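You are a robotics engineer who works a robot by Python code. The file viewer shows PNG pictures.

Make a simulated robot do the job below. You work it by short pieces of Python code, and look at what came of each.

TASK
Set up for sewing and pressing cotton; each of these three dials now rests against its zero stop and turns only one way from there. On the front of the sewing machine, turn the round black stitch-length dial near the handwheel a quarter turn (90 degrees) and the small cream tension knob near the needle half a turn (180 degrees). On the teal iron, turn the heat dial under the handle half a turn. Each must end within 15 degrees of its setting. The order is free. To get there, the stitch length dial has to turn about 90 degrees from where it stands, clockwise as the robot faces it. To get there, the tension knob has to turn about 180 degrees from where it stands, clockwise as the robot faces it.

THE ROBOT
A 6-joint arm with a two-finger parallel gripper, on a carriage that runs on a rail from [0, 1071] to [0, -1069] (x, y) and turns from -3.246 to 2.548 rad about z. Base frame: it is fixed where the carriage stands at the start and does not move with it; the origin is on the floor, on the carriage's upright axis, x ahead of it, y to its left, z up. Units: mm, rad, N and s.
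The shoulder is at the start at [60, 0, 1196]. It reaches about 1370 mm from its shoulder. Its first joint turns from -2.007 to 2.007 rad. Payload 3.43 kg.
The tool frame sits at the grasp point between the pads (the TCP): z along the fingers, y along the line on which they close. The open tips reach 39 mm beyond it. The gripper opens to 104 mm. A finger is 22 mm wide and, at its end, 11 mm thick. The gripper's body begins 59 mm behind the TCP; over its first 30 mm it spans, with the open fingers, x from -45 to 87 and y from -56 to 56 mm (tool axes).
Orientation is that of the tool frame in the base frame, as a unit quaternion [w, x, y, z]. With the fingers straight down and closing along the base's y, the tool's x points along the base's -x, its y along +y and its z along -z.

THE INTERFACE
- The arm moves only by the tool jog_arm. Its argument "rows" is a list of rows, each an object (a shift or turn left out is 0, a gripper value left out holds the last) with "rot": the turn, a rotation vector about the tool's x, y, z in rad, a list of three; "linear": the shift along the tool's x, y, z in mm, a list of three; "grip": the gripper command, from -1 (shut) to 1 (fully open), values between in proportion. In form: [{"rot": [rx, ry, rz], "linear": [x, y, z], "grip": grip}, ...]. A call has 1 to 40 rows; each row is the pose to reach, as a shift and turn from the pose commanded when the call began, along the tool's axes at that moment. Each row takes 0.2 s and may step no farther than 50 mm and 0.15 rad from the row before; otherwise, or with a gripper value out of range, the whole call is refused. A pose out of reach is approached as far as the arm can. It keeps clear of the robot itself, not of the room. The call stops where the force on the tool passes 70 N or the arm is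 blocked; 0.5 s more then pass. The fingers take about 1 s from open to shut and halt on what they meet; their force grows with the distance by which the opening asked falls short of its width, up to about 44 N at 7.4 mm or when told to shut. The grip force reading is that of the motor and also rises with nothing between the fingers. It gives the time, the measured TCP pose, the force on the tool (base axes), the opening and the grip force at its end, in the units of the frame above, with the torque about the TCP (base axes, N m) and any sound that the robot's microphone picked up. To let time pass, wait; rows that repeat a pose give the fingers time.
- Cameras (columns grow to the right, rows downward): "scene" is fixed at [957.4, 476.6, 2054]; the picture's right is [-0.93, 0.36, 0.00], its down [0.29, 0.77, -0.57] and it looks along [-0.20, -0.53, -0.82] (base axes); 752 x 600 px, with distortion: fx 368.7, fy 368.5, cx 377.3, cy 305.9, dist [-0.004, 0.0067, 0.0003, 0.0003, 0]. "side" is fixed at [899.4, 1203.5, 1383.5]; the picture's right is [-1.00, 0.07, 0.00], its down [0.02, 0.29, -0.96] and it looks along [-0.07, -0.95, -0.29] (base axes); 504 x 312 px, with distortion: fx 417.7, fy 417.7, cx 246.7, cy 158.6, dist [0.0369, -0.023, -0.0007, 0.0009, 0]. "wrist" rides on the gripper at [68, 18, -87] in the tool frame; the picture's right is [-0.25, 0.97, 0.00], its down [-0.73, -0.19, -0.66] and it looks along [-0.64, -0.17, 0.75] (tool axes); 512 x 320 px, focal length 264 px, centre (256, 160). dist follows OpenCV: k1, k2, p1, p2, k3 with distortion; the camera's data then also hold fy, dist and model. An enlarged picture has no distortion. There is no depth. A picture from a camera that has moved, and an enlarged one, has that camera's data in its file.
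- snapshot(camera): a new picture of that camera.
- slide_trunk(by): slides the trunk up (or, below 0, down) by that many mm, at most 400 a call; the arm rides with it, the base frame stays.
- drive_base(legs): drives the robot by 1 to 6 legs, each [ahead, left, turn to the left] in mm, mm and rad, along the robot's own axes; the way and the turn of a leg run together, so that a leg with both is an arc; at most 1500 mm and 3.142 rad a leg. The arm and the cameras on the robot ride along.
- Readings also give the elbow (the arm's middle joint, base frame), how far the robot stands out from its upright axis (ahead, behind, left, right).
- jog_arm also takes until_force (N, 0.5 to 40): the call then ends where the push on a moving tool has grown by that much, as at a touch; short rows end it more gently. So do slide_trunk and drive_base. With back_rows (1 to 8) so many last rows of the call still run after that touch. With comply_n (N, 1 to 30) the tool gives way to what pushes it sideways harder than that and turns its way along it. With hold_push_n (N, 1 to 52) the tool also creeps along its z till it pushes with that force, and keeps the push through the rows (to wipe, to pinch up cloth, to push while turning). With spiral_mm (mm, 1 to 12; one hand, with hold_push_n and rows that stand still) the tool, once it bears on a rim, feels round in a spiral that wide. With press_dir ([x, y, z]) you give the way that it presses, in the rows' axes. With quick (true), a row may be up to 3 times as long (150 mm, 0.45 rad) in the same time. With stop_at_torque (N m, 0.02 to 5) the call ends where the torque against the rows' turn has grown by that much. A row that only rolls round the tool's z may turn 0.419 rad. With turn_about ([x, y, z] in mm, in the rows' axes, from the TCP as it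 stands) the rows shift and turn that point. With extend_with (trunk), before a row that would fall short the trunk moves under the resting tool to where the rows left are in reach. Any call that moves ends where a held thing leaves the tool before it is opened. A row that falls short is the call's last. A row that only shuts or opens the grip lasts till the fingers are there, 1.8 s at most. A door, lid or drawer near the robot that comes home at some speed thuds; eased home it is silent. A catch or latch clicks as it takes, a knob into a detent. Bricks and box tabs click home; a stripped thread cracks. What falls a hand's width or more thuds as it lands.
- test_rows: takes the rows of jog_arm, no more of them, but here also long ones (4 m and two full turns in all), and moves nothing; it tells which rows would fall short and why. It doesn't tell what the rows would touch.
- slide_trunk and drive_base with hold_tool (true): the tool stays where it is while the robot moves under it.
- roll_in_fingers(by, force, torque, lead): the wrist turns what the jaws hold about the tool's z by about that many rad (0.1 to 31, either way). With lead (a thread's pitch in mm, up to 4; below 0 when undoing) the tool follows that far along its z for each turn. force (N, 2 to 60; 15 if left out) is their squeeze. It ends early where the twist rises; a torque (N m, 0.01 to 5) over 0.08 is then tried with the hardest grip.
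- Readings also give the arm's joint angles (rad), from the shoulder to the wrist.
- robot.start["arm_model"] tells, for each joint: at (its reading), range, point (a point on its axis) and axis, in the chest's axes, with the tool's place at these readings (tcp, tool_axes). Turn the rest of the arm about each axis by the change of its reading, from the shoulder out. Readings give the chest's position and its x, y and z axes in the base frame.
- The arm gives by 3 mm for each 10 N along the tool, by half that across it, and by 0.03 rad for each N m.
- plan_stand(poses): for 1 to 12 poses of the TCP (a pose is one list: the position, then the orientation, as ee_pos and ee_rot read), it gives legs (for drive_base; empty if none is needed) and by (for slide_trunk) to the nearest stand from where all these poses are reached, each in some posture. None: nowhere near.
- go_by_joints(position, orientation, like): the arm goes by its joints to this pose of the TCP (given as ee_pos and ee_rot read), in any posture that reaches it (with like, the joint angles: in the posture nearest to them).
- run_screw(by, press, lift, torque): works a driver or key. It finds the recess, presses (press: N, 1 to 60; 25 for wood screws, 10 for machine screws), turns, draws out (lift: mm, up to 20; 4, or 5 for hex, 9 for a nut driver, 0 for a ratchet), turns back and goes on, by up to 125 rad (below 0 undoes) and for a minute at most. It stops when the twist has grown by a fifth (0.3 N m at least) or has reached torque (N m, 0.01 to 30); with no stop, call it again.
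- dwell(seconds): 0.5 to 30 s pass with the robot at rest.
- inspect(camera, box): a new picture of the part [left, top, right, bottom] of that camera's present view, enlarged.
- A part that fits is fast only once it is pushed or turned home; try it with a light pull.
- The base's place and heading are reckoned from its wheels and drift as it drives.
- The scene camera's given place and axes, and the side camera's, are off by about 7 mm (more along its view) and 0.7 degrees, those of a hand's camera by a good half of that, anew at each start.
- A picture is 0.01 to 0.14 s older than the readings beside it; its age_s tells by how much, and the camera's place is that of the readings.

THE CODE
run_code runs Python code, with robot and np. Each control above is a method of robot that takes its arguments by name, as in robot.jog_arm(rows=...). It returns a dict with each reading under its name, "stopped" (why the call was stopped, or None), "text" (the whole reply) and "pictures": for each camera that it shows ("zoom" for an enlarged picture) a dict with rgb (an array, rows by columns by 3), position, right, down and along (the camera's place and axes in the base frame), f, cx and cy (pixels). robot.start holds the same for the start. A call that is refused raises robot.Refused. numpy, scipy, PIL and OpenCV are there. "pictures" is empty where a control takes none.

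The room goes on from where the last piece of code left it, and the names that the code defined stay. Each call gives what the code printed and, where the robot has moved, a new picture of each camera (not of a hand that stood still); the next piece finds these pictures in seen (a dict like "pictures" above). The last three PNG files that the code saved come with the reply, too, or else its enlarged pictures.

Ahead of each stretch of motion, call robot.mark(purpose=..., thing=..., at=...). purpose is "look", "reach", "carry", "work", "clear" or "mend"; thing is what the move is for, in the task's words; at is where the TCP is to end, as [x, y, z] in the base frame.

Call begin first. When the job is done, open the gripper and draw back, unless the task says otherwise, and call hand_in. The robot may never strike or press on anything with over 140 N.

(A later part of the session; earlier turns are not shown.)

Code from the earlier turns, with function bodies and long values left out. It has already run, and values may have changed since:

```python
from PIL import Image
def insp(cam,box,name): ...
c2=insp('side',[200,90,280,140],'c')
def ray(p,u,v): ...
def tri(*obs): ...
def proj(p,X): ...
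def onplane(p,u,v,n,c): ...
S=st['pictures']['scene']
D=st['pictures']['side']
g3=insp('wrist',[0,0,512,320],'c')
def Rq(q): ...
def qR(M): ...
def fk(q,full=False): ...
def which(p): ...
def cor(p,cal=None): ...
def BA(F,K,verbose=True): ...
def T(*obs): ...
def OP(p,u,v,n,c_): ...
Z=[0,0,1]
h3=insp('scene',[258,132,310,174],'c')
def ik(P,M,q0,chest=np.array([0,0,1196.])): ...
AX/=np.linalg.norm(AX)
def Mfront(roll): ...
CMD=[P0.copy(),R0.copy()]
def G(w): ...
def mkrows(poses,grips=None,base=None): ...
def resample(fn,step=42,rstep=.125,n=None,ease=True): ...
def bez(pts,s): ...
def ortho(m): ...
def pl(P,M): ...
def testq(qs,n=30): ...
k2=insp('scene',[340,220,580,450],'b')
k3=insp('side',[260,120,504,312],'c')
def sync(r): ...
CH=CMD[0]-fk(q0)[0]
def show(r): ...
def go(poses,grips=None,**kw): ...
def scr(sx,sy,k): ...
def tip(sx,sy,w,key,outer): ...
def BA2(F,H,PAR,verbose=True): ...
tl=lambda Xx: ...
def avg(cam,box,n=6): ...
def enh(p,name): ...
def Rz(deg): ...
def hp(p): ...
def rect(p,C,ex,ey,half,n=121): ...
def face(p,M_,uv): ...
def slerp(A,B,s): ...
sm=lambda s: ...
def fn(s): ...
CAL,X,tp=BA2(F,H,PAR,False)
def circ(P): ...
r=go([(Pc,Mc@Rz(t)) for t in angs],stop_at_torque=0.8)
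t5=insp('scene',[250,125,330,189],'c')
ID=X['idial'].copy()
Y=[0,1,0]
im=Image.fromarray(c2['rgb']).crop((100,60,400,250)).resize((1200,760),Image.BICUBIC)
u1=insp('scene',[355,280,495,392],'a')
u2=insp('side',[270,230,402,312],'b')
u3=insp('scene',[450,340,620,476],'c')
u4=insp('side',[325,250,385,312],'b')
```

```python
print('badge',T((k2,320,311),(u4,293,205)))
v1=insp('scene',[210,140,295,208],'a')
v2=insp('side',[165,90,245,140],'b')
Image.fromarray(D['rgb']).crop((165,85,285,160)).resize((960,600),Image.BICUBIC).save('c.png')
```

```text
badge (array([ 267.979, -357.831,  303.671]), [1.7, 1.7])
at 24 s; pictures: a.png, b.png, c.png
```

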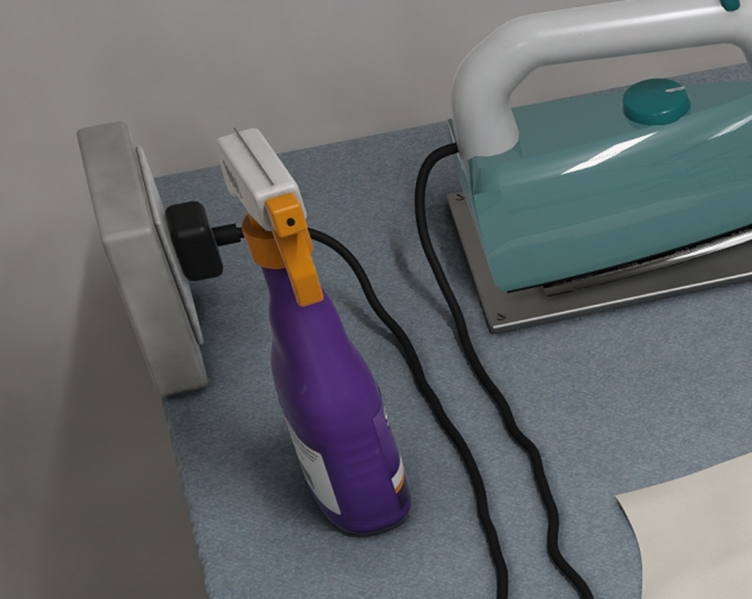

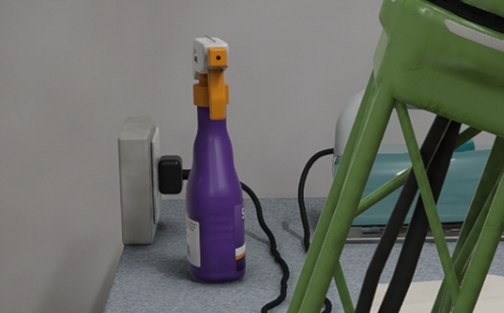

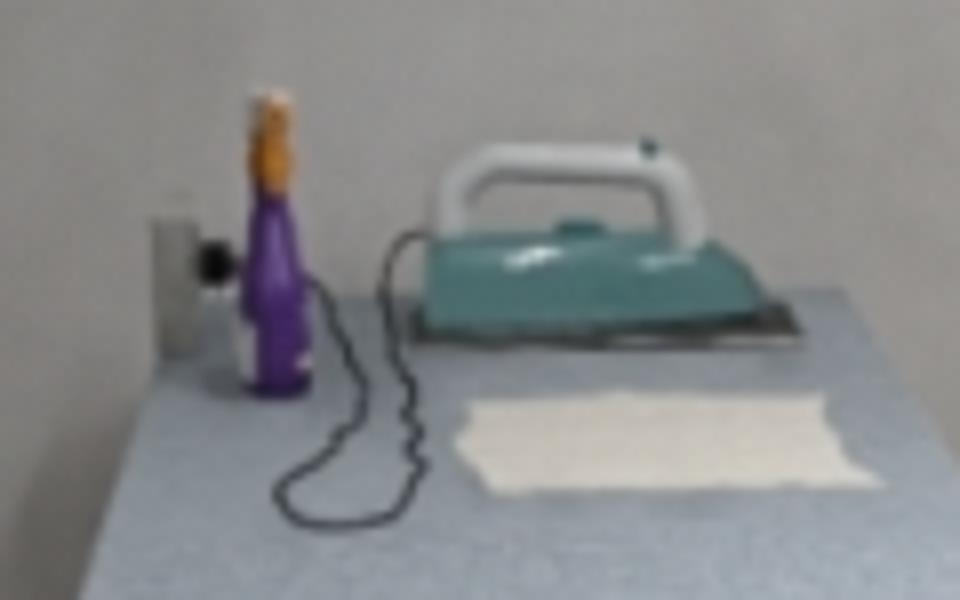

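```python
noz=T((v1,291,222),(v2,219,58));print('nozzle',noz,[OP(v2,u,v,Y,-1230) for u,v in [(187,260),(246,260),(228,100),(217,276)]],OP(v1,368,515,Z,824))
BETA=15.
def Miron(phi,beta=None):
    b_=np.radians(BETA if beta is None else beta);f_=np.radians(phi)
    z=np.array([-np.sin(f_)*np.cos(b_),-np.cos(f_)*np.cos(b_),-np.sin(b_)])
    x=np.array([0,0,1.])-z*z[2];x/=np.linalg.norm(x)
    return np.array([x,np.cross(z,x),z]).T
ID=np.array([762,-1420,912.])
CH2=np.array([0,-1058,1196.])
q=np.array([.2,1.1,0,2.,1.2,-1.4,2.6])
for ph in (-36,-33,-15,0,15,27,32):
    M_=Miron(ph);q,e=ik(ID+[0,0,4]-23*M_[:,2],M_,q,CH2);print(ph,q,e,fk(q,True)[2][5]+CH2,fk(q,True)[2][3]+CH2)
DRV=-1058-120.9
Mi=Miron(-33);Pi=ID+[0,0,8]-140*Mi[:,2]-[0,DRV,0];print(Pi)
Pa,Ma=CMD[0].copy(),CMD[1].copy()
def fn(s): return bez([Pa,Pa-170*AX,Pi+[140,60,10],Pi],s),slerp(Ma,Mi,sm((s-.08)/.92))
poses=resample(fn,step=44)
q=np.array(r['joint angles'])
for p,m in poses:
    q,e=ik(p,m,q,CH);print(p,q,e)
print(robot.test_rows(rows=mkrows(poses+[(ID+[0,-DRV,4]-23*Miron(ph)[:,2],Miron(ph)) for ph in range(-33,34,6)]))['text'])
```

```text
nozzle (array([  986.968, -1159.982,  1036.607]), [0.2, 0.2]) [array([ 1025.397, -1230.   ,   835.591]), array([  969.859, -1230.   ,   834.653]), array([  982.197, -1230.   ,   987.23 ]), array([  997.671, -1230.   ,   819.597])] [  996.75  -1197.653   824.   ]
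-36 [ 0.302  1.148  0.     2.212  0.618 -1.486  3.272] 0.0 [  627.218 -1234.375   977.521] [  679.047 -1250.582  1436.68 ]
-33 [ 0.286  1.147  0.     2.196  0.685 -1.464  3.273] 0.0 [  637.118 -1227.575   977.521] [  681.684 -1240.76   1437.538]
-15 [ 0.215  1.143  0.     2.076  1.077 -1.345  3.212] 0.0 [  702.69  -1198.404   977.524] [  692.23  -1196.201  1439.76 ]
0 [ 0.187  1.15   0.     1.949  1.395 -1.302  3.099] 0.0 [  762.059 -1190.606   977.531] [  697.567 -1178.501  1435.21 ]
15 [ 0.182  1.168  0.     1.809  1.693 -1.326  2.972] 0.0 [  821.421 -1198.437   977.537] [  702.137 -1176.509  1423.705]
27 [ 0.193  1.189  0.     1.691  1.906 -1.388  2.886] 0.0 [  866.183 -1215.632   977.541] [  705.395 -1184.264  1409.906]
32 [ 0.201  1.199  0.     1.641  1.987 -1.423  2.857] 0.0 [  883.596 -1225.489   977.542] [  706.544 -1189.553  1403.144]
[ 688.349 -127.687  956.235]
[1129.17    26.436  940.21 ] [ 0.108  1.259  0.     1.562 -0.106 -1.253  2.651] 0.0
[1100.759   24.877  940.673] [ 0.114  1.243  0.     1.638 -0.11  -1.311  2.646] 0.0
[1060.457   19.749  942.033] [ 0.119  1.223  0.     1.74  -0.087 -1.394  2.649] 0.0
[1020.695   11.533  944.045] [ 0.117  1.207  0.     1.837 -0.018 -1.472  2.674] 0.0
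[982.496   0.936 946.441] [ 0.11   1.193  0.     1.924  0.084 -1.54   2.726] 0.0
[950.244  -9.858 948.682] [ 0.1    1.182  0.     1.99   0.193 -1.583  2.791] 0.0
[921.475 -20.737 950.745] [ 0.09   1.172  0.     2.044  0.301 -1.607  2.864] 0.0
[894.381 -31.908 952.655] [ 0.081  1.161  0.     2.09   0.406 -1.613  2.939] 0.0
[867.864 -43.56  954.41 ] [ 0.074  1.15   0.     2.13   0.508 -1.606  3.015] 0.0
[840.978 -55.937 955.984] [ 0.07   1.137  0.     2.168  0.603 -1.587  3.09 ] 0.0
[812.547 -69.447 957.322] [ 0.071  1.124  0.     2.205  0.69  -1.56   3.164] 0.0
[780.415 -84.957 958.282] [ 0.079  1.112  0.     2.247  0.766 -1.53   3.239] 0.0
[ 743.839 -102.498  958.449] [ 0.097  1.102  0.     2.297  0.818 -1.51   3.313] 0.0
[ 716.196 -115.356  957.763] [ 0.117  1.103  0.     2.34   0.829 -1.517  3.364] 0.0
[ 697.657 -123.65   956.847] [ 0.134  1.108  0.     2.372  0.821 -1.537  3.395] 0.0
[ 688.349 -127.687  956.235] [ 0.144  1.112  0.     2.388  0.813 -1.552  3.409] 0.0
would fall short: row 10, 11, 12, 13, 14, 15, 16, 17, 18, 19, 20, 21, 22, 23, 24 (row 10: joint 6 at its end (1 is at the shoulder); short by 28.0 mm and 0.105 rad; another posture of the arm reaches the last pose; with extend_with the robot looks for a place from which the rows are in reach)
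at 24 s; pictures: scene, wrist, side
```

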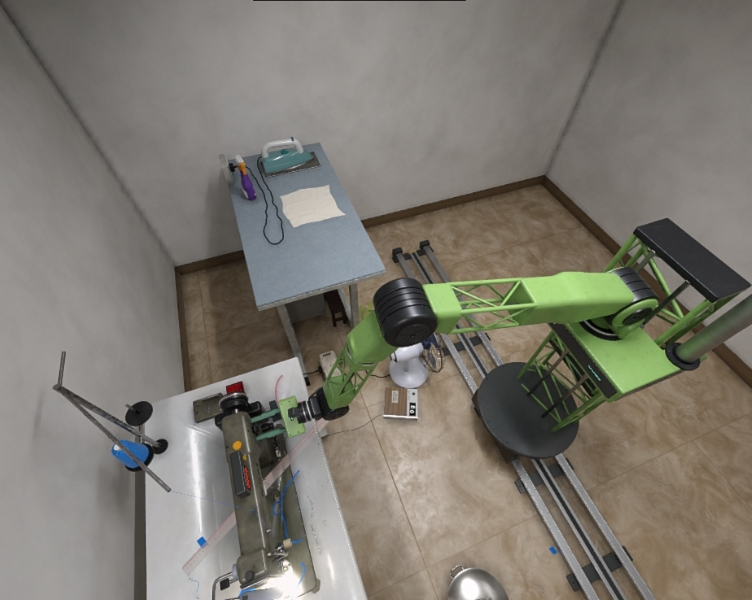

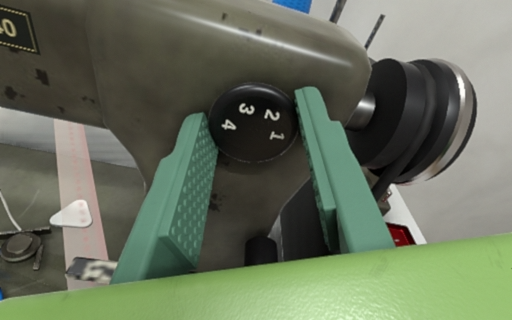

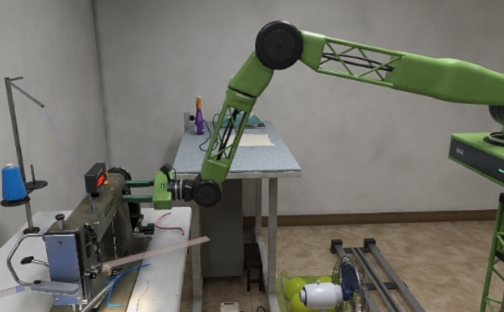

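```python
for zc in (950,880,800):
  for be in (12,15):
    CH2=np.array([0,-1062,zc]);q=np.array([.2,.6,0,2.,1.2,-1.2,2.6]);out=[]
    for ph,d in ((-33,140),(-33,23),(-15,23),(0,23),(30,23),(30,120)):
        M_=Miron(ph,be);q,e=ik(ID+[0,0,4]-d*M_[:,2],M_,q,CH2);out.append(q)
    print(zc,be);print(np.array(out))
```

```text
950 12
[[ 0.13   0.695  0.     2.46   0.863 -1.37   3.152]
 [ 0.276  0.758  0.     2.288  0.735 -1.29   3.076]
 [ 0.205  0.781  0.     2.16   1.151 -1.275  2.955]
 [ 0.177  0.812  0.     2.029  1.464 -1.319  2.836]
 [ 0.189  0.897  0.     1.735  1.962 -1.546  2.662]
 [ 0.086  0.905  0.     1.638  2.049 -1.632  2.605]]
950 15
[[ 0.137  0.661  0.     2.451  0.865 -1.289  3.118]
 [ 0.28   0.739  0.     2.282  0.741 -1.219  3.058]
 [ 0.209  0.764  0.     2.157  1.164 -1.215  2.932]
 [ 0.181  0.796  0.     2.027  1.483 -1.266  2.812]
 [ 0.193  0.882  0.     1.737  1.985 -1.503  2.648]
 [ 0.09   0.885  0.     1.64   2.072 -1.594  2.589]]
880 12
[[ 0.13   0.563  0.     2.439  0.893 -1.272  3.03 ]
 [ 0.276  0.644  0.     2.275  0.764 -1.197  2.985]
 [ 0.205  0.678  0.     2.148  1.186 -1.23   2.843]
 [ 0.177  0.717  0.     2.017  1.492 -1.309  2.726]
 [ 0.189  0.817  0.     1.724  1.963 -1.581  2.578]
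 [ 0.086  0.83   0.     1.623  2.043 -1.674  2.524]]
880 15
[[ 0.137  0.531  0.     2.424  0.906 -1.191  2.99 ]
 [ 0.28   0.626  0.     2.266  0.778 -1.126  2.961]
 [ 0.209  0.661  0.     2.142  1.207 -1.171  2.814]
 [ 0.181  0.702  0.     2.013  1.517 -1.258  2.699]
 [ 0.193  0.802  0.     1.723  1.989 -1.541  2.563]
 [ 0.09   0.811  0.     1.621  2.069 -1.639  2.508]]
800 12
[[ 0.13   0.423  0.     2.391  0.949 -1.158  2.87 ]
 [ 0.276  0.521  0.     2.239  0.816 -1.085  2.861]
 [ 0.205  0.567  0.     2.114  1.238 -1.179  2.698]
 [ 0.177  0.617  0.     1.985  1.528 -1.301  2.589]
 [ 0.189  0.733  0.     1.693  1.96  -1.625  2.471]
 [ 0.086  0.753  0.     1.586  2.03  -1.725  2.422]]
800 15
[[ 0.137  0.395  0.     2.371  0.978 -1.079  2.822]
 [ 0.28   0.506  0.     2.227  0.842 -1.015  2.83 ]
 [ 0.209  0.552  0.     2.105  1.27  -1.123  2.663]
 [ 0.181  0.603  0.     1.977  1.561 -1.254  2.557]
 [ 0.193  0.72   0.     1.689  1.99  -1.589  2.456]
 [ 0.09   0.736  0.     1.58   2.059 -1.694  2.404]]
at 24 s; pictures: none, as the robot has not moved
```

```python
DRV=-1060-120.9;SL=-390.
OFF=np.array([0,DRV,SL])
Mi=Miron(-33);Pi=ID+[0,0,8]-120*Mi[:,2]-OFF;print(Pi)
def fn(s): return bez([Pa,Pa-190*AX,Pi+[150,70,-170],Pi],s),slerp(Ma,Mi,sm((s-.1)/.9))
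poses=resample(fn,step=45)
q=np.array(r['joint angles'])
for p,m in poses:
    q,e=ik(p,m,q,CH);print(p,q,e)
print(robot.test_rows(rows=mkrows(poses+[(ID+[0,0,4]-OFF-23*Miron(ph)[:,2],Miron(ph)) for ph in range(-33,34,6)]))['text'])
```

```text
[ 698.87  -141.889 1341.058]
[1128.745   26.462  940.614] [ 0.108  1.259  0.     1.564 -0.106 -1.253  2.651] 0.0
[1099.715   25.045  944.367] [ 0.114  1.237  0.     1.643 -0.11  -1.312  2.646] 0.0
[1059.831   20.259  956.055] [ 0.122  1.203  0.     1.752 -0.105 -1.386  2.644] 0.0
[1022.823   12.703  974.086] [ 0.124  1.165  0.     1.854 -0.056 -1.448  2.661] 0.0
[989.005   3.09  996.831] [ 0.12   1.122  0.     1.946  0.025 -1.494  2.697] 0.0
[ 958.081   -7.941 1022.84 ] [ 0.113  1.074  0.     2.026  0.126 -1.519  2.749] 0.0
[ 930.38   -19.539 1050.147] [ 0.103  1.024  0.     2.092  0.235 -1.521  2.806] 0.0
[ 905.257  -31.314 1077.869] [ 0.094  0.971  0.     2.145  0.342 -1.502  2.859] 0.0
[ 881.267  -43.498 1106.573] [ 0.087  0.914  0.     2.188  0.448 -1.465  2.904] 0.0
[ 857.375  -56.339 1136.865] [ 0.082  0.852  0.     2.222  0.551 -1.413  2.937] 0.0
[ 833.362  -69.717 1168.485] [ 0.082  0.786  0.     2.25   0.65  -1.352  2.954] 0.0
[ 809.641  -83.146 1200.307] [ 0.086  0.719  0.     2.27   0.74  -1.288  2.954] 0.0
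[ 785.917  -96.539 1232.144] [ 0.095  0.651  0.     2.287  0.819 -1.228  2.939] 0.0
[ 761.912 -109.813 1263.818] [ 0.109  0.583  0.     2.302  0.883 -1.173  2.912] 0.0
[ 737.352 -122.883 1295.15 ] [ 0.128  0.516  0.     2.317  0.929 -1.126  2.878] 0.0
[ 718.404 -132.493 1318.306] [ 0.146  0.466  0.     2.332  0.947 -1.096  2.852] 0.0
[ 705.454 -138.784 1333.525] [ 0.16   0.433  0.     2.343  0.948 -1.077  2.836] 0.0
[ 698.87  -141.889 1341.058] [ 0.168  0.416  0.     2.349  0.946 -1.069  2.828] 0.0
every row is in reach
at 24 s; pictures: scene, wrist, side
```

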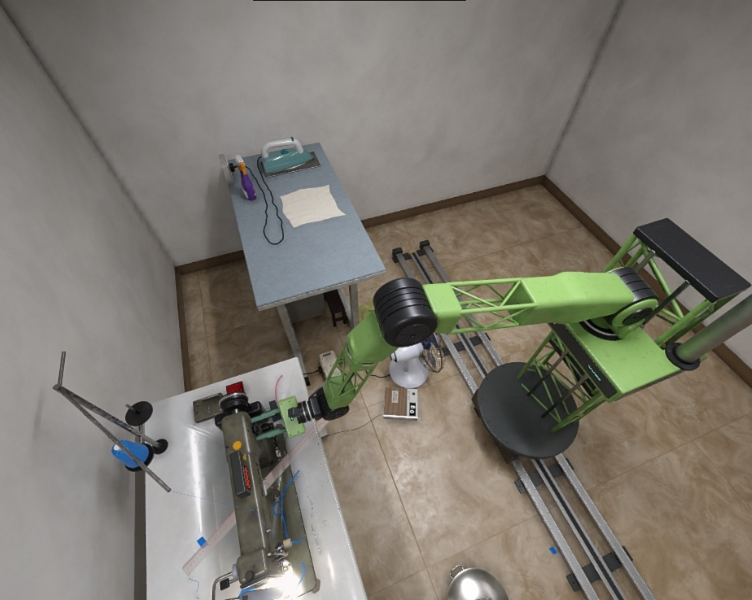

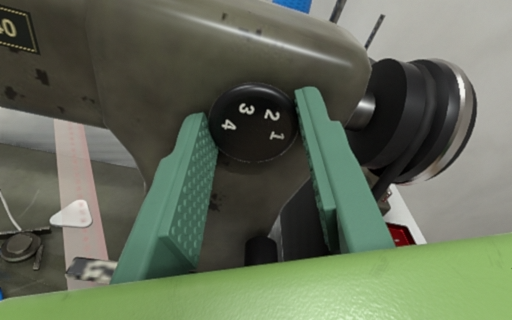

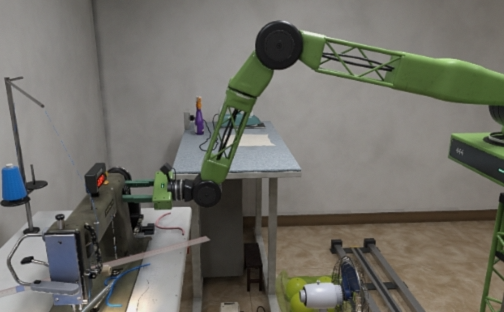

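```python
q=np.array(r['joint angles']);po2=[]
for i,(p,m) in enumerate(poses):
    q,e=ik(p,m,q,CH);want=2.648+(2.828-2.648)*sm((i-2)/(len(poses)-3))
    po2.append((p,m@Rz(np.degrees(want-q[6])) if 2<i<len(poses)-1 else m))
robot.mark(purpose='clear',thing='stitch-length dial',at=[float(v) for v in Pi])
r=go([(Pa,Ma)]+po2,[G(52)]+[None]*len(po2))
w1=insp('side',[120,178,160,203],'a')
w2=insp('scene',[180,380,340,600],'b')
w3=seen['wrist'] if 'wrist' in seen else None
```

```text
time: 28.1
ee_pos: [699.1, -146.1, 1338.0]
ee_rot: [0.288, 0.701, -0.375, 0.534]
contact_force: [0.0, -0.2, -0.4]
ft_torque: [0.01, -0.01, 0.01]
grip_width: 52.5
grip_force: 0.1
joint angles: [0.178, 0.419, 0.0, 2.351, 0.927, -1.063, 2.831]
elbow: [376.3, 61.3, 1803.9]
joints allow a turn about the tool's z of: [0.175, -5.76]
trunk travel left (down, up): [-811.0, 179.0]
robot x, y, heading: [1.7, 122.7, 0.002]
stands out: [747.0, 304.0, 1181.0, 1420.0]
chest position: [-0.1, 120.9, 1195.8]
chest axes: [[1.0, 0.0015, -0.0001], [-0.0015, 1.0, 0.0], [0.0001, 0.0, 1.0]]
err [ 0.23  -4.211 -3.058] [ 0.499 -0.3   -0.33 ]
at 28 s; pictures: scene, wrist, side, a.png, b.png
```

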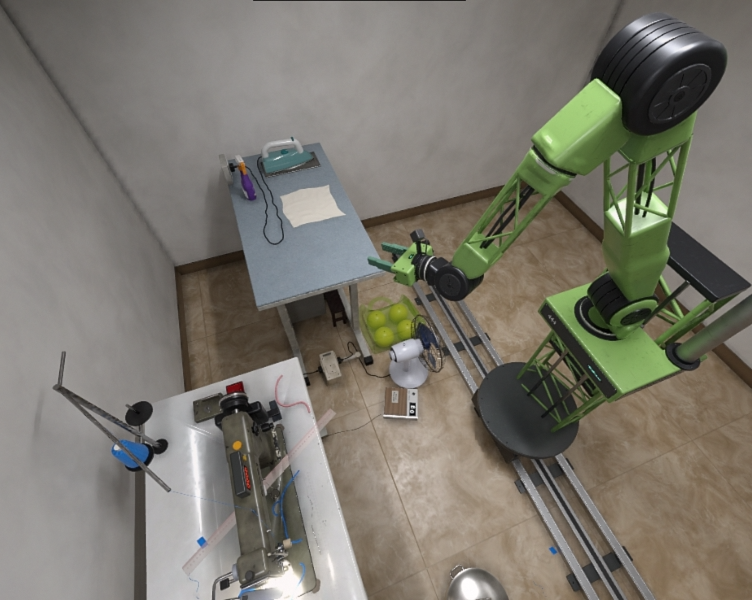

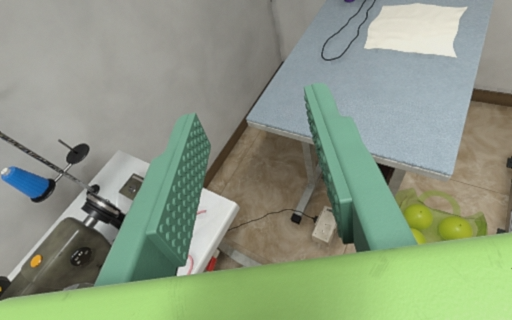

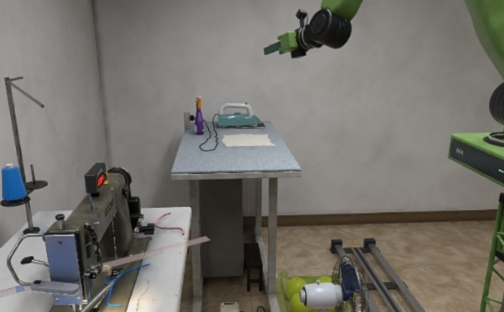

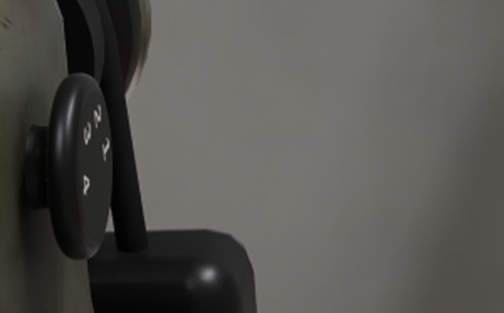

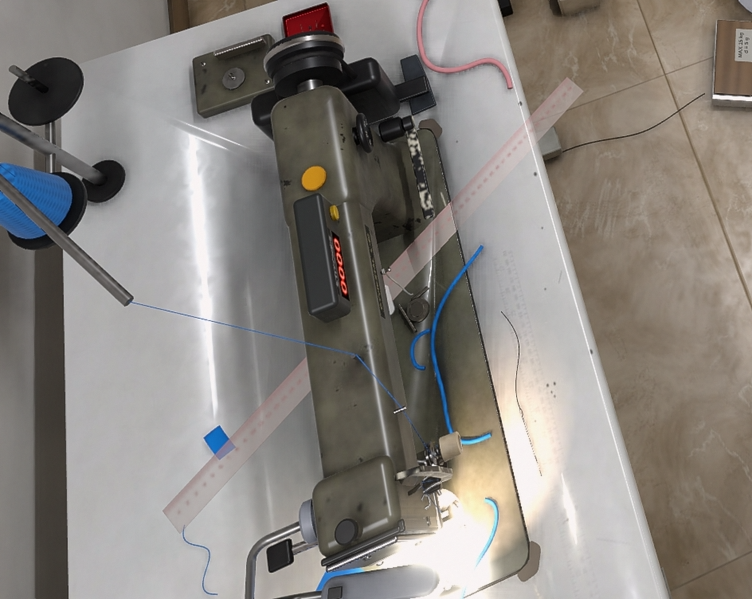

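```python
p1,p4=OP(w1,105,150,[1,0,0],1163.9),OP(w1,86,184,[1,0,0],1163.9);print(p1,p4,np.degrees(np.arctan2(-(p1-p4)[1],(p1-p4)[2])))
floor0=robot.inspect(camera='scene',box=[350,285,470,430])['pictures']['zoom']
robot.mark(purpose='reach',thing="iron's heat dial",at=[float(v) for v in ID-23*Mi[:,2]])
r=robot.drive_base(legs=[[0,-1180,0]])
print(r['text']);sync(r)
Wa=robot.snapshot(camera='wrist')['pictures']['wrist']
uv=proj(cor(Wa),ID);print(uv)
x1=insp('wrist',[int(uv[0]-110),int(uv[1]-70),int(uv[0]+110),int(uv[1]+70)],'a')
x2=insp('scene',[350,285,470,430],'b')
Image.fromarray(floor0['rgb']).save('c.png')
```

```text
[1163.9     15.438  940.251] [1163.9     38.181  940.337] 90.21491607360988
time: 34.5
ee_pos: [704.8, -1313.6, 1340.8]
ee_rot: [0.283, 0.704, -0.366, 0.539]
contact_force: [0.1, -0.6, 0.4]
ft_torque: [0.01, -0.01, -0.02]
grip_width: 52.5
grip_force: 0.1
joint angles: [0.178, 0.419, 0.0, 2.351, 0.929, -1.065, 2.831]
elbow: [380.1, -1113.8, 1807.0]
trunk travel left (down, up): [-811.0, 179.0]
robot x, y, heading: [1.2, -1062.4, 0.025]
stands out: [747.0, 304.0, 2369.0, 314.0]
chest position: [-0.2, -1064.6, 1194.8]
chest axes: [[0.9997, 0.0263, -0.0001], [-0.0263, 0.9997, -0.0001], [0.0001, 0.0001, 1.0]]
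[310.342 225.02 ]
at 35 s; pictures: scene, wrist, side, a.png, b.png, c.png
```

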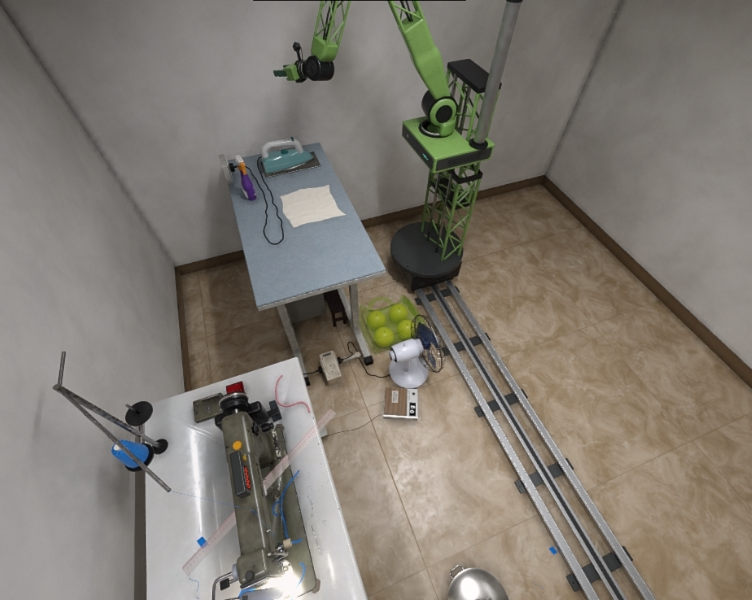

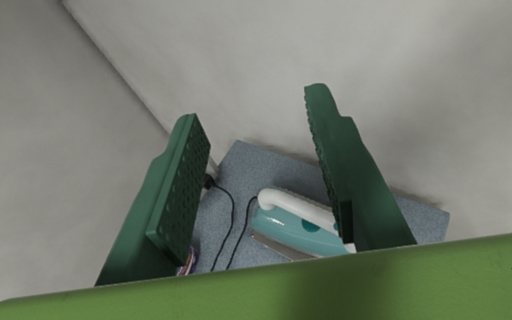

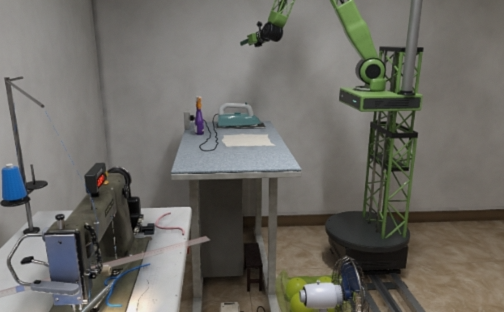

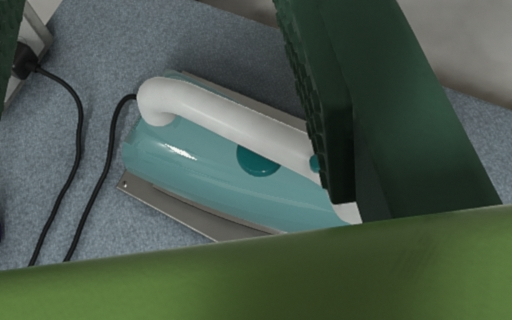

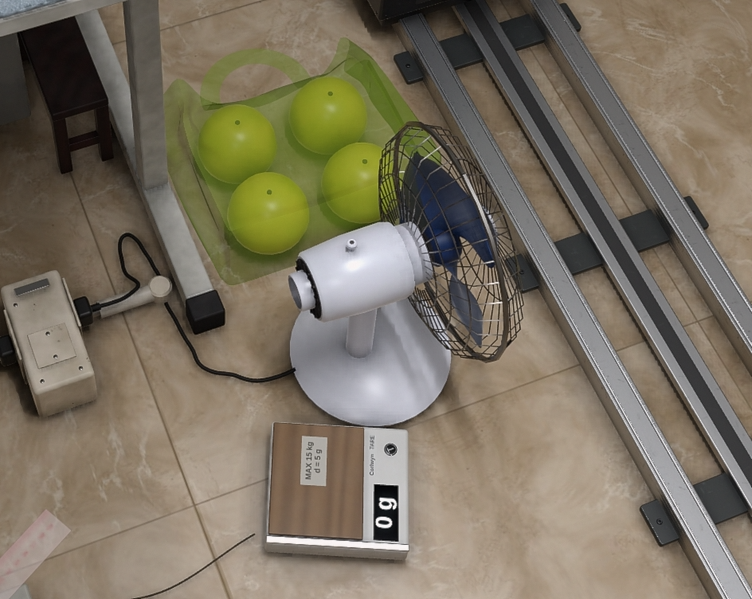

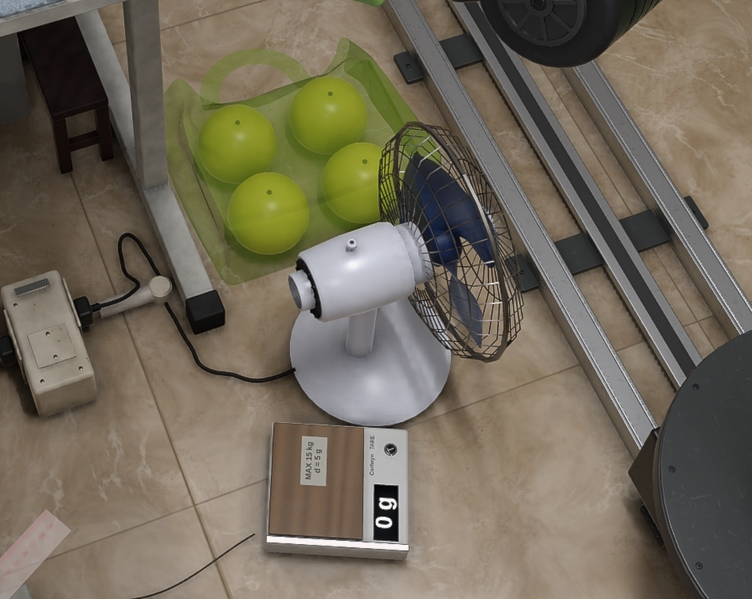

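```python
r=robot.slide_trunk(by=-390)
print(r['text']);sync(r)
Wb=robot.snapshot(camera='wrist')['pictures']['wrist']
uv=proj(cor(Wb),ID);print(uv)
y1=insp('wrist',[190,0,330,100],'a')
y2=insp('scene',[250,120,340,192],'b')
y3=insp('side',[200,85,300,147],'c')
```

```text
time: 39.6
ee_pos: [706.2, -1314.0, 950.5]
ee_rot: [0.283, 0.704, -0.367, 0.538]
contact_force: [-0.1, -0.4, -0.8]
ft_torque: [0.01, 0.0, 0.03]
grip_width: 52.5
grip_force: 0.0
joint angles: [0.178, 0.417, 0.0, 2.349, 0.929, -1.063, 2.829]
elbow: [378.1, -1112.9, 1417.2]
trunk travel left (down, up): [-421.0, 569.0]
robot x, y, heading: [1.2, -1062.7, 0.025]
stands out: [747.0, 304.0, 2369.0, 314.0]
chest position: [-0.5, -1065.3, 805.6]
chest axes: [[0.9997, 0.0263, -0.0001], [-0.0263, 0.9997, 0.0], [0.0001, 0.0, 1.0]]
[273.146  55.136]
at 40 s; pictures: scene, wrist, side, a.png, b.png, c.png
```

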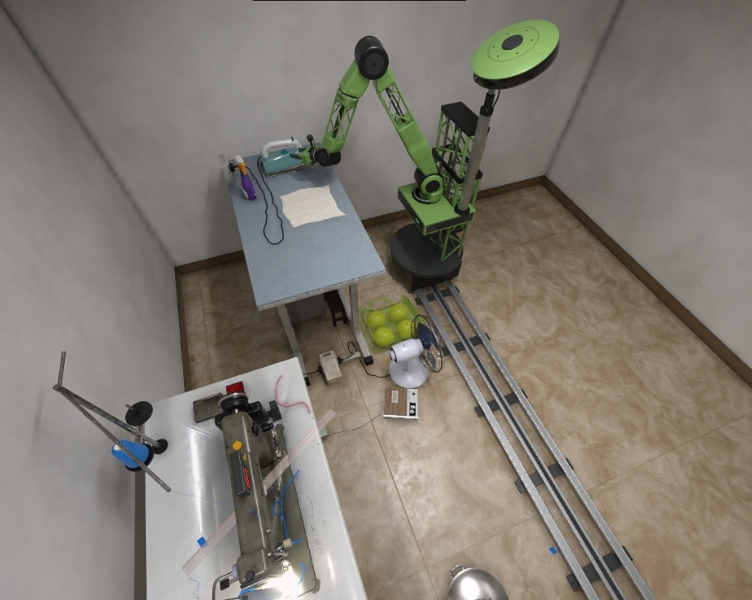

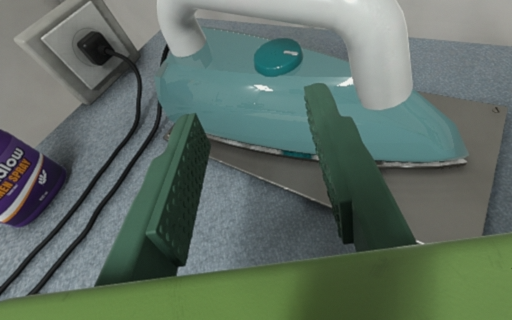

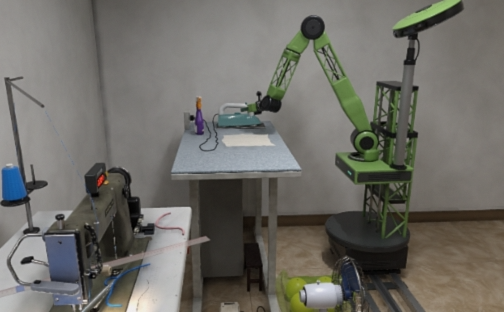

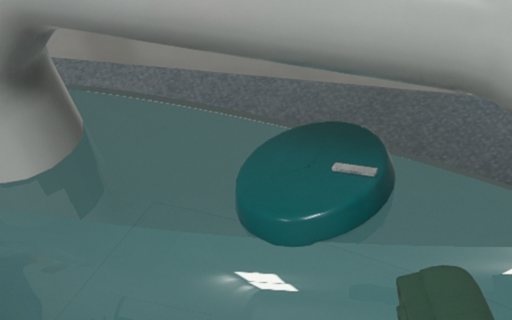

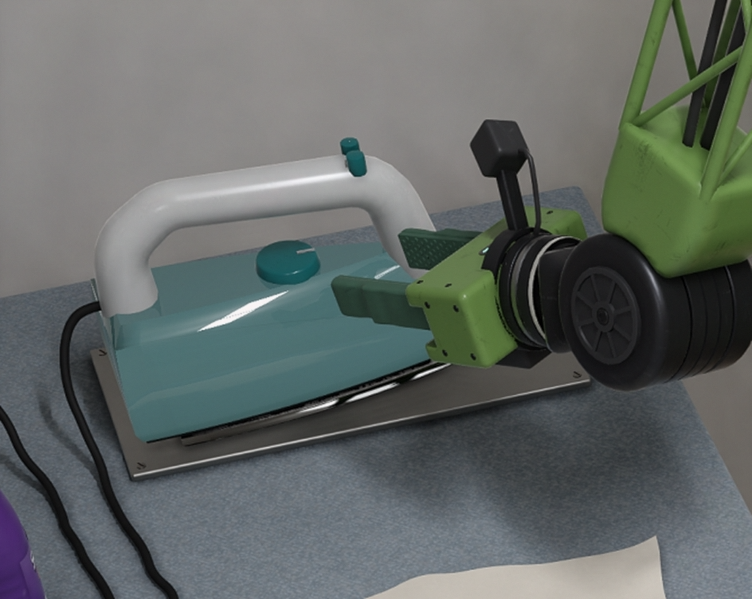

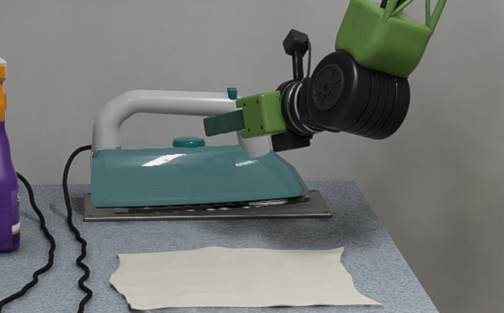

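```python
P3=np.array(r['ee_pos']);M3=Rq(r['ee_rot'])
def up(p,k,name,crop=None):
    q=dict(p);im=Image.fromarray(np.asarray(p['rgb']).astype(np.uint8))
    x0=y0=0
    if crop: im=im.crop(crop);x0,y0=crop[:2]
    im=im.resize((im.width*k,im.height*k),Image.BICUBIC);im.save(name+'.png')
    q['rgb']=np.array(im);q['f']=p['f']*k;q['cx']=(p['cx']-x0+.5)*k-.5;q['cy']=(p['cy']-y0+.5)*k-.5
    return q
ys=up(avg('side',[222,96,266,124],4),2,'a')
yc=avg('scene',[276,138,316,170],4);yc=up(yc,1,'b')
yw=up(avg('wrist',[236,28,322,82],4),2,'c')
```

```text
at 40 s; pictures: a.png, b.png, c.png
```

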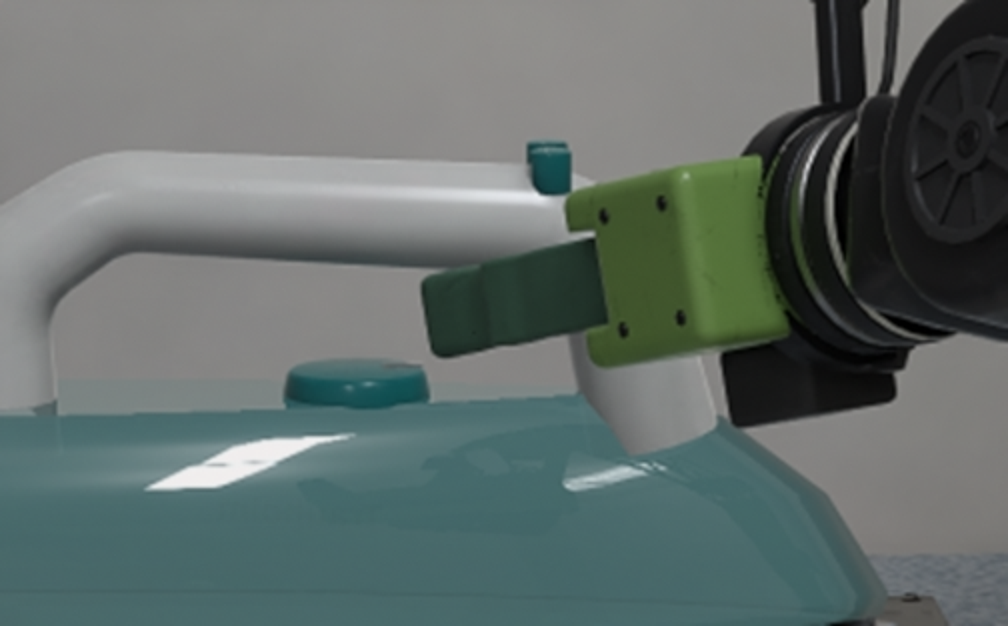

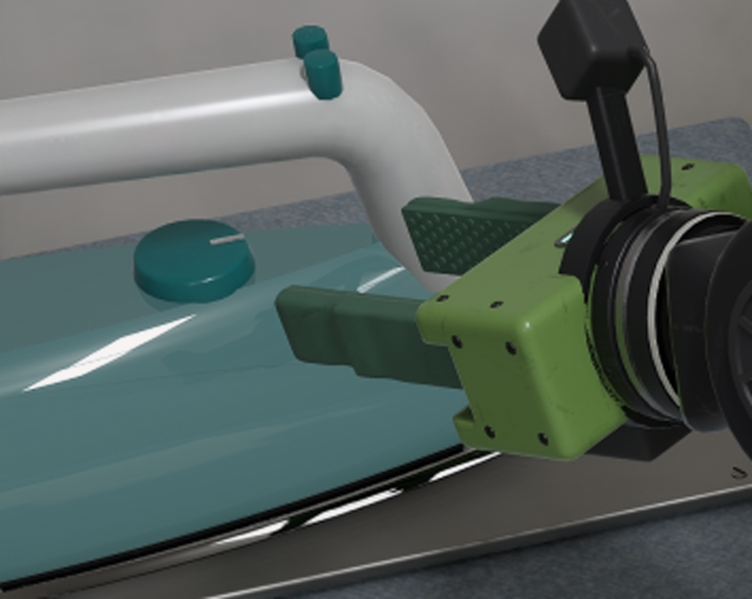

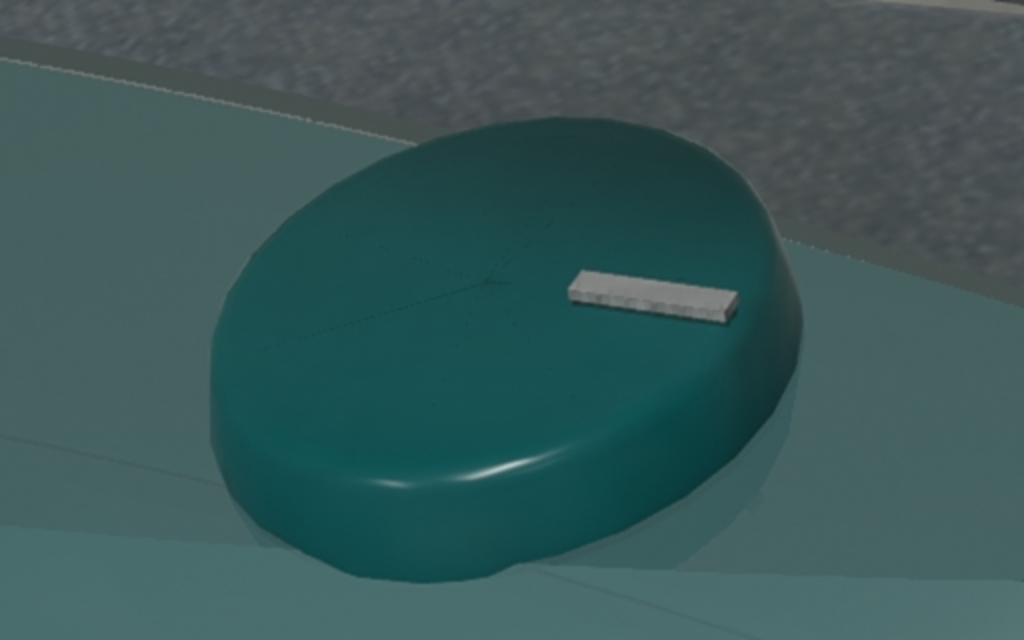

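```python
tpv={k:float(v) for k,v in tp.items()}
def local(p,obs):
    q=cor(p);e=[]
    for uv,f_ in obs:
        Xi=P3+M3@f_(tpv);o,d=ray(q,*uv);e.append(Xi-(o+d*((Xi-o)@d)))
    print(np.array(e));return np.mean(e,0)
LO={0:local(yc,[((457,342),scr(1,-1,0)),((511,348),scr(1,-1,1)),((489,431),scr(-1,-1,0)),((543,439),scr(-1,-1,1))]),
    1:local(ys,[((603,215),scr(1,-1,0)),((661,203),scr(1,-1,1)),((623,329),scr(-1,-1,0)),((681,317),scr(-1,-1,1))]),2:np.zeros(3)}
def cl(p):
    q=cor(p);q['position']=q['position']+LO[which(p)];return q
def TL(*obs): return tri(*[(cl(p),u,v) for p,u,v in obs])
def OL(p,u,v,n,c_): return onplane(cl(p),u,v,n,c_)
print('centre',TL((yw,488,282),(ys,357,369)),TL((yw,488,282),(yc,193,246)),TL((yw,488,282),(yc,193,246),(ys,357,369)))
print('ptr',TL((yw,577,281),(yc,209,242),(ys,383,366)),TL((yw,732,299),(yc,245,236),(ys,421,365)))
print('plate screw',TL((x1,124,185),(y2,141,466)),TL((Wb,497,109),(t5,590,255)))
IC=TL((yw,488,282),(yc,193,246),(ys,357,369))[0]
for dz in (6,8,9,10,12):
    print(dz,circ([OL(yw,u,v,Z,IC[2]-dz)[:2] for u,v in [(228,490),(290,546),(360,577),(430,583),(520,566),(650,517),(740,452),(795,370)]]),circ([OL(x1,u,v,Z,IC[2]-dz)[:2] for u,v in [(237,155),(245,170),(262,177),(277,171)]]))
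print('side',[OL(ys,u,v,Y,IC[1])-IC for u,v in [(285,395),(430,395),(291,370),(424,368),(285,408),(430,405)]])
print('deck edge',[OL(ys,u,v,Y,IC[1]+dy)-IC for u,v,dy in [(57,415,33),(250,410,23),(357,408,20),(480,400,14),(580,395,10)]])
```

```text
[[ 4.946 -2.644  2.983]
 [ 4.977 -2.585  2.789]
 [ 4.746 -2.453  2.625]
 [ 4.786 -2.632  2.8  ]]
[[ 4.566  0.012 -2.333]
 [ 4.627 -0.07  -2.052]
 [ 4.802 -0.001 -2.264]
 [ 4.838 -0.045 -2.218]]
centre (array([  764.847, -1429.485,   908.302]), [0.5, 0.5]) (array([  763.948, -1428.716,   909.141]), [0.5, 0.5]) (array([  764.493, -1429.375,   908.7  ]), [0.6, 0.8, 0.7])
ptr (array([  757.903, -1429.917,   909.126]), [0.5, 0.4, 0.3]) (array([  746.26 , -1429.561,   909.334]), [0.3, 0.4, 0.7])
plate screw (array([  891.501, -1361.499,   825.85 ]), [0.9, 0.9]) (array([  596.575, -1502.978,   820.955]), [0.0, 0.0])
6 (array([  763.029, -1426.388]), np.float64(20.322689553364196)) (array([  763.343, -1429.48 ]), np.float64(20.591076969060563))
8 (array([  764.66, -1428.68]), np.float64(20.625163772729323)) (array([  763.76 , -1430.081]), np.float64(20.669747776854834))
9 (array([  765.476, -1429.826]), np.float64(20.776400882332776)) (array([  763.969, -1430.381]), np.float64(20.70908318084933))
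10 (array([  766.292, -1430.973]), np.float64(20.927637992192814)) (array([  764.177, -1430.682]), np.float64(20.74841858475114))
12 (array([  767.924, -1433.265]), np.float64(21.23011221155305)) (array([  764.594, -1431.283]), np.float64(20.827089392569455))
side [array([21.267, -0.   , -7.161]), array([-20.079,  -0.   ,  -7.72 ]), array([19.5, -0. ,  0. ]), array([-18.398,  -0.   ,   0.071]), array([ 21.298,  -0.   , -10.901]), array([-20.068,  -0.   , -10.6  ])]
deck edge [array([86.862, 33.   , -5.994]), array([32.235, 23.   , -7.141]), array([ 1.841, 20.   , -7.53 ]), array([-33.42 ,  14.   ,  -6.807]), array([-62.178,  10.   ,  -6.485])]
at 40 s; pictures: none, as the robot has not moved
```

```python
BETA=10.
gpt=np.array([-8.5,0,21.5])
DC=np.array([764.5,-1429.4,906.6])
def Pdial(phi,dz=0,back=0):
    M_=Miron(phi);return DC+[0,0,dz]-M_@gpt-back*M_[:,2],M_
Pa,Ma=CMD[0].copy(),CMD[1].copy()
Pe,Me=Pdial(-27,3)
def fn(s): return bez([Pa,Pe-75*Me[:,2]+[0,0,3],Pe-40*Me[:,2],Pe],s),slerp(Ma,Me,sm(s/.6))
poses=[fn(s) for s in (.07,.2,.37,.54,.7,.83,.92,.975,1)]
for p,m in poses:
    post=np.array([764.5-73,-1428.5,932]);print(p,m.T@(post-p),m.T@(DC-p))
print(robot.test_rows(rows=mkrows(poses+[Pdial(ph) for ph in range(-27,38,6)]))['text'])
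```

```text
[  709.522 -1320.711   947.872] [ 4.652 75.824 80.152] [ -8.844  16.067 127.291]
[  715.693 -1333.11    943.268] [ 4.791 71.918 67.944] [-10.056  10.919 113.04 ]
[  723.816 -1349.308   937.761] [ 4.91  67.154 53.058] [-12.365   4.029  94.191]
[  732.062 -1365.642   932.795] [ 5.777 64.82  36.906] [-13.188   0.308  75.03 ]
[  740.001 -1381.291   928.573] [ 6.855 64.647 19.145] [-12.265   0.012  56.983]
[  746.619 -1394.301   925.439] [ 7.407 64.637  4.226] [-11.713   0.002  42.064]
[  751.307 -1403.507   923.413] [ 7.609 64.635 -6.3  ] [-11.511   0.     31.538]
[  754.22  -1409.225   922.229] [  7.66   64.635 -12.826] [-11.46    0.     25.013]
[  755.558 -1411.85    921.704] [  7.666  64.635 -15.817] [-11.454  -0.     22.021]
would fall short: row 3, 4, 5, 6, 7, 8, 9, 10, 11, 12, 13, 14, 15, 16, 17, 18, 19, 20 (row 3: the arm would meet the robot's body; short by 11.0 mm and 0.035 rad; the last pose is in reach with the trunk moved by 100.0 mm; with extend_with the robot looks for a place from which the rows are in reach)
at 40 s; pictures: scene, wrist, side
```

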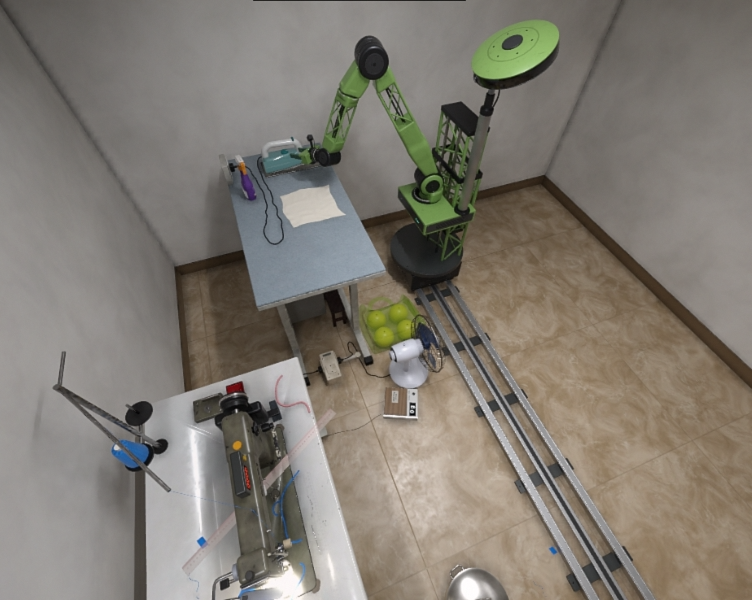

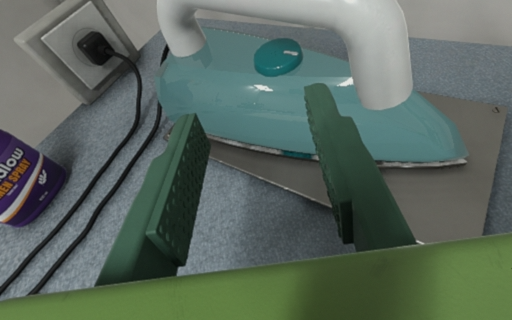

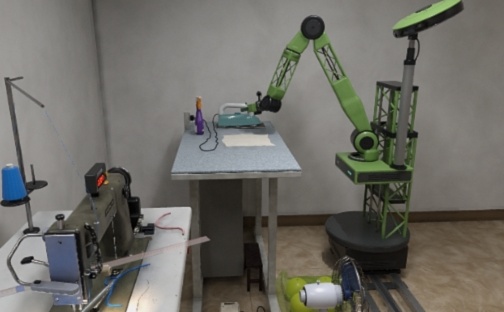

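```python
import re
def chest(r):
    Rc=np.array(r['chest axes']).T;Rc=ortho(Rc);q=np.array(r['joint angles'])
    return Rc,np.array(r['ee_pos'])-Rc@fk(q)[0]
Rc,Cc=chest(r);qn=np.array(r['joint angles']);print(Cc)
def ikw(P,M,q): return ik(Rc.T@(P-Cc),Rc.T@M,q,np.zeros(3))
q=qn
for p,m in poses+[Pdial(ph) for ph in range(-27,38,12)]:
    q,e=ikw(p,m,q);print(q,e)
def testq2(qs,n=30):
    qs=[np.array(q,float) for q in qs];out=[]
    for s in np.linspace(0,len(qs)-1,n+1)[1:]:
        i=min(int(s),len(qs)-2);out.append(qs[i]+(qs[i+1]-qs[i])*(s-i))
    po=[(Rc@fk(q)[0]+Cc,Rc@ortho(fk(q)[1])) for q in out]
    t=robot.test_rows(rows=mkrows(po))['text'];m=re.search(r'row (\d+)',t)
    print(out[int(m.group(1))-1] if m else None,t[t.find('('):][:140] if m else t)
e1=np.eye(7)[0]
testq2([qn,qn+.3*e1]);testq2([qn,qn-.6*e1])
qs=[qn]
for ph in (-27,0,37):
    q,_=ikw(*Pdial(ph),qs[-1]);qs.append(q-.22*e1)
testq2(qs)
```

```text
[    0.198 -1065.007   805.377]
[ 0.187  0.426  0.     2.341  0.926 -1.066  2.831] 0.0
[ 0.199  0.449  0.     2.322  0.936 -1.093  2.833] 0.0
[ 0.208  0.484  0.     2.293  0.969 -1.145  2.834] 0.0
[ 0.223  0.513  0.     2.264  0.987 -1.178  2.834] 0.0
[ 0.245  0.529  0.     2.242  0.97  -1.171  2.833] 0.0
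[ 0.263  0.54   0.     2.223  0.953 -1.162  2.831] 0.0
[ 0.276  0.548  0.     2.21   0.942 -1.155  2.83 ] 0.0
[ 0.284  0.553  0.     2.201  0.935 -1.15   2.828] 0.0
[ 0.288  0.555  0.     2.198  0.932 -1.148  2.828] 0.0
[ 0.288  0.56   0.     2.199  0.93  -1.152  2.833] 0.0
[ 0.245  0.59   0.     2.112  1.202 -1.213  2.727] 0.0
[ 0.219  0.628  0.     2.01   1.44  -1.3    2.635] 0.0
[ 0.211  0.67   0.     1.899  1.644 -1.41   2.56 ] 0.0
[ 0.215  0.715  0.     1.781  1.817 -1.537  2.508] 0.0
[ 0.231  0.763  0.     1.661  1.967 -1.675  2.478] 0.0
[ 0.208  0.417  0.     2.349  0.929 -1.063  2.829] (row 3: the arm would meet the robot's body; short by 4.0 mm and 0.0 rad; no clear posture reaches the last pose from here; with extend_with
[-0.222  0.417  0.     2.349  0.929 -1.063  2.829] (row 20: the arm would meet the robot's body; short by 12.0 mm and 0.017 rad; no clear posture reaches the last pose from here; with extend_
None every row is in reach
at 40 s; pictures: scene, wrist, side
```

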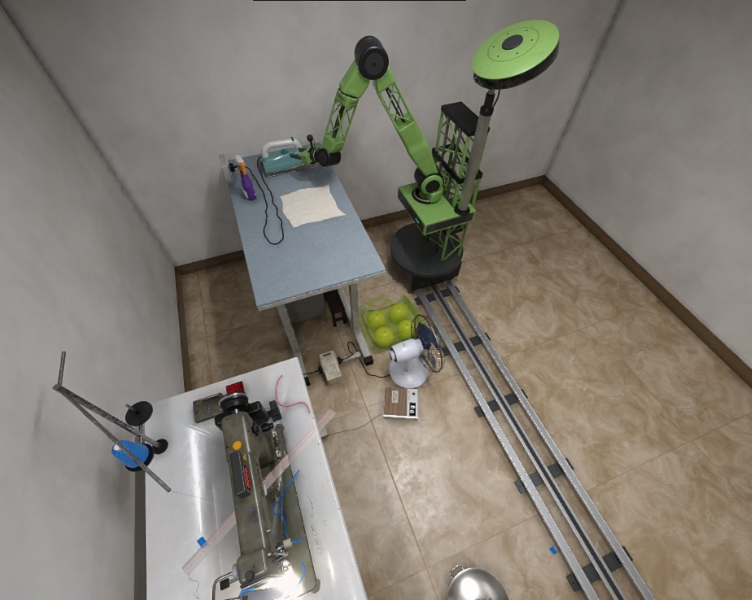

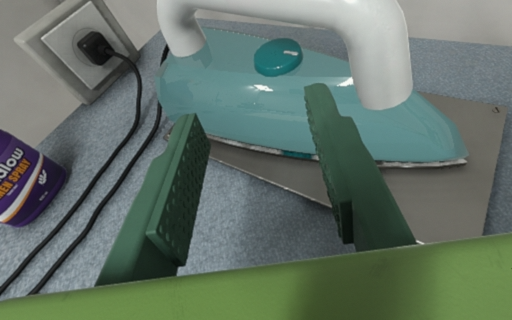

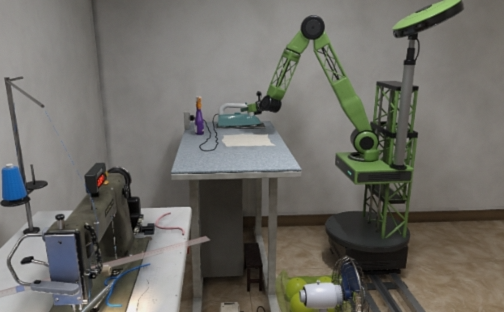

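```python
robot.mark(purpose='reach',thing="iron's heat dial",at=[float(v) for v in Pdial(-27)[0]])
r=robot.drive_base(legs=[[0,0,-0.16]],hold_tool=True)
print(r['text']);sync(r)
Rc,Cc=chest(r)
yw2=up(avg('wrist',[236,28,322,82],3),2,'a')
print(proj(cor(yw2),IC),proj(cor(yw),IC))
ys2=up(avg('side',[222,96,266,124],3),2,'b')
yc2=up(avg('scene',[276,138,316,170],3),1,'c')
```

```text
time: 41.6
ee_pos: [705.5, -1313.5, 950.2]
ee_rot: [0.284, 0.704, -0.365, 0.539]
contact_force: [-0.4, -1.3, 0.4]
ft_torque: [-0.04, 0.05, -0.01]
grip_width: 52.5
grip_force: 0.0
joint angles: [0.0, 0.419, 0.0, 2.353, 0.948, -1.073, 2.826]
elbow: [378.7, -1113.5, 1417.0]
trunk travel left (down, up): [-421.0, 569.0]
robot x, y, heading: [-2.9, -1065.8, -0.131]
stands out: [781.0, 445.0, 2363.0, 249.0]
chest position: [-0.6, -1065.2, 805.9]
chest axes: [[0.9913, -0.1318, -0.0001], [0.1318, 0.9913, 0.0], [0.0001, 0.0, 1.0]]
[529.466 249.736] [486.132 271.927]
at 42 s; pictures: scene, wrist, side, a.png, b.png, c.png
```

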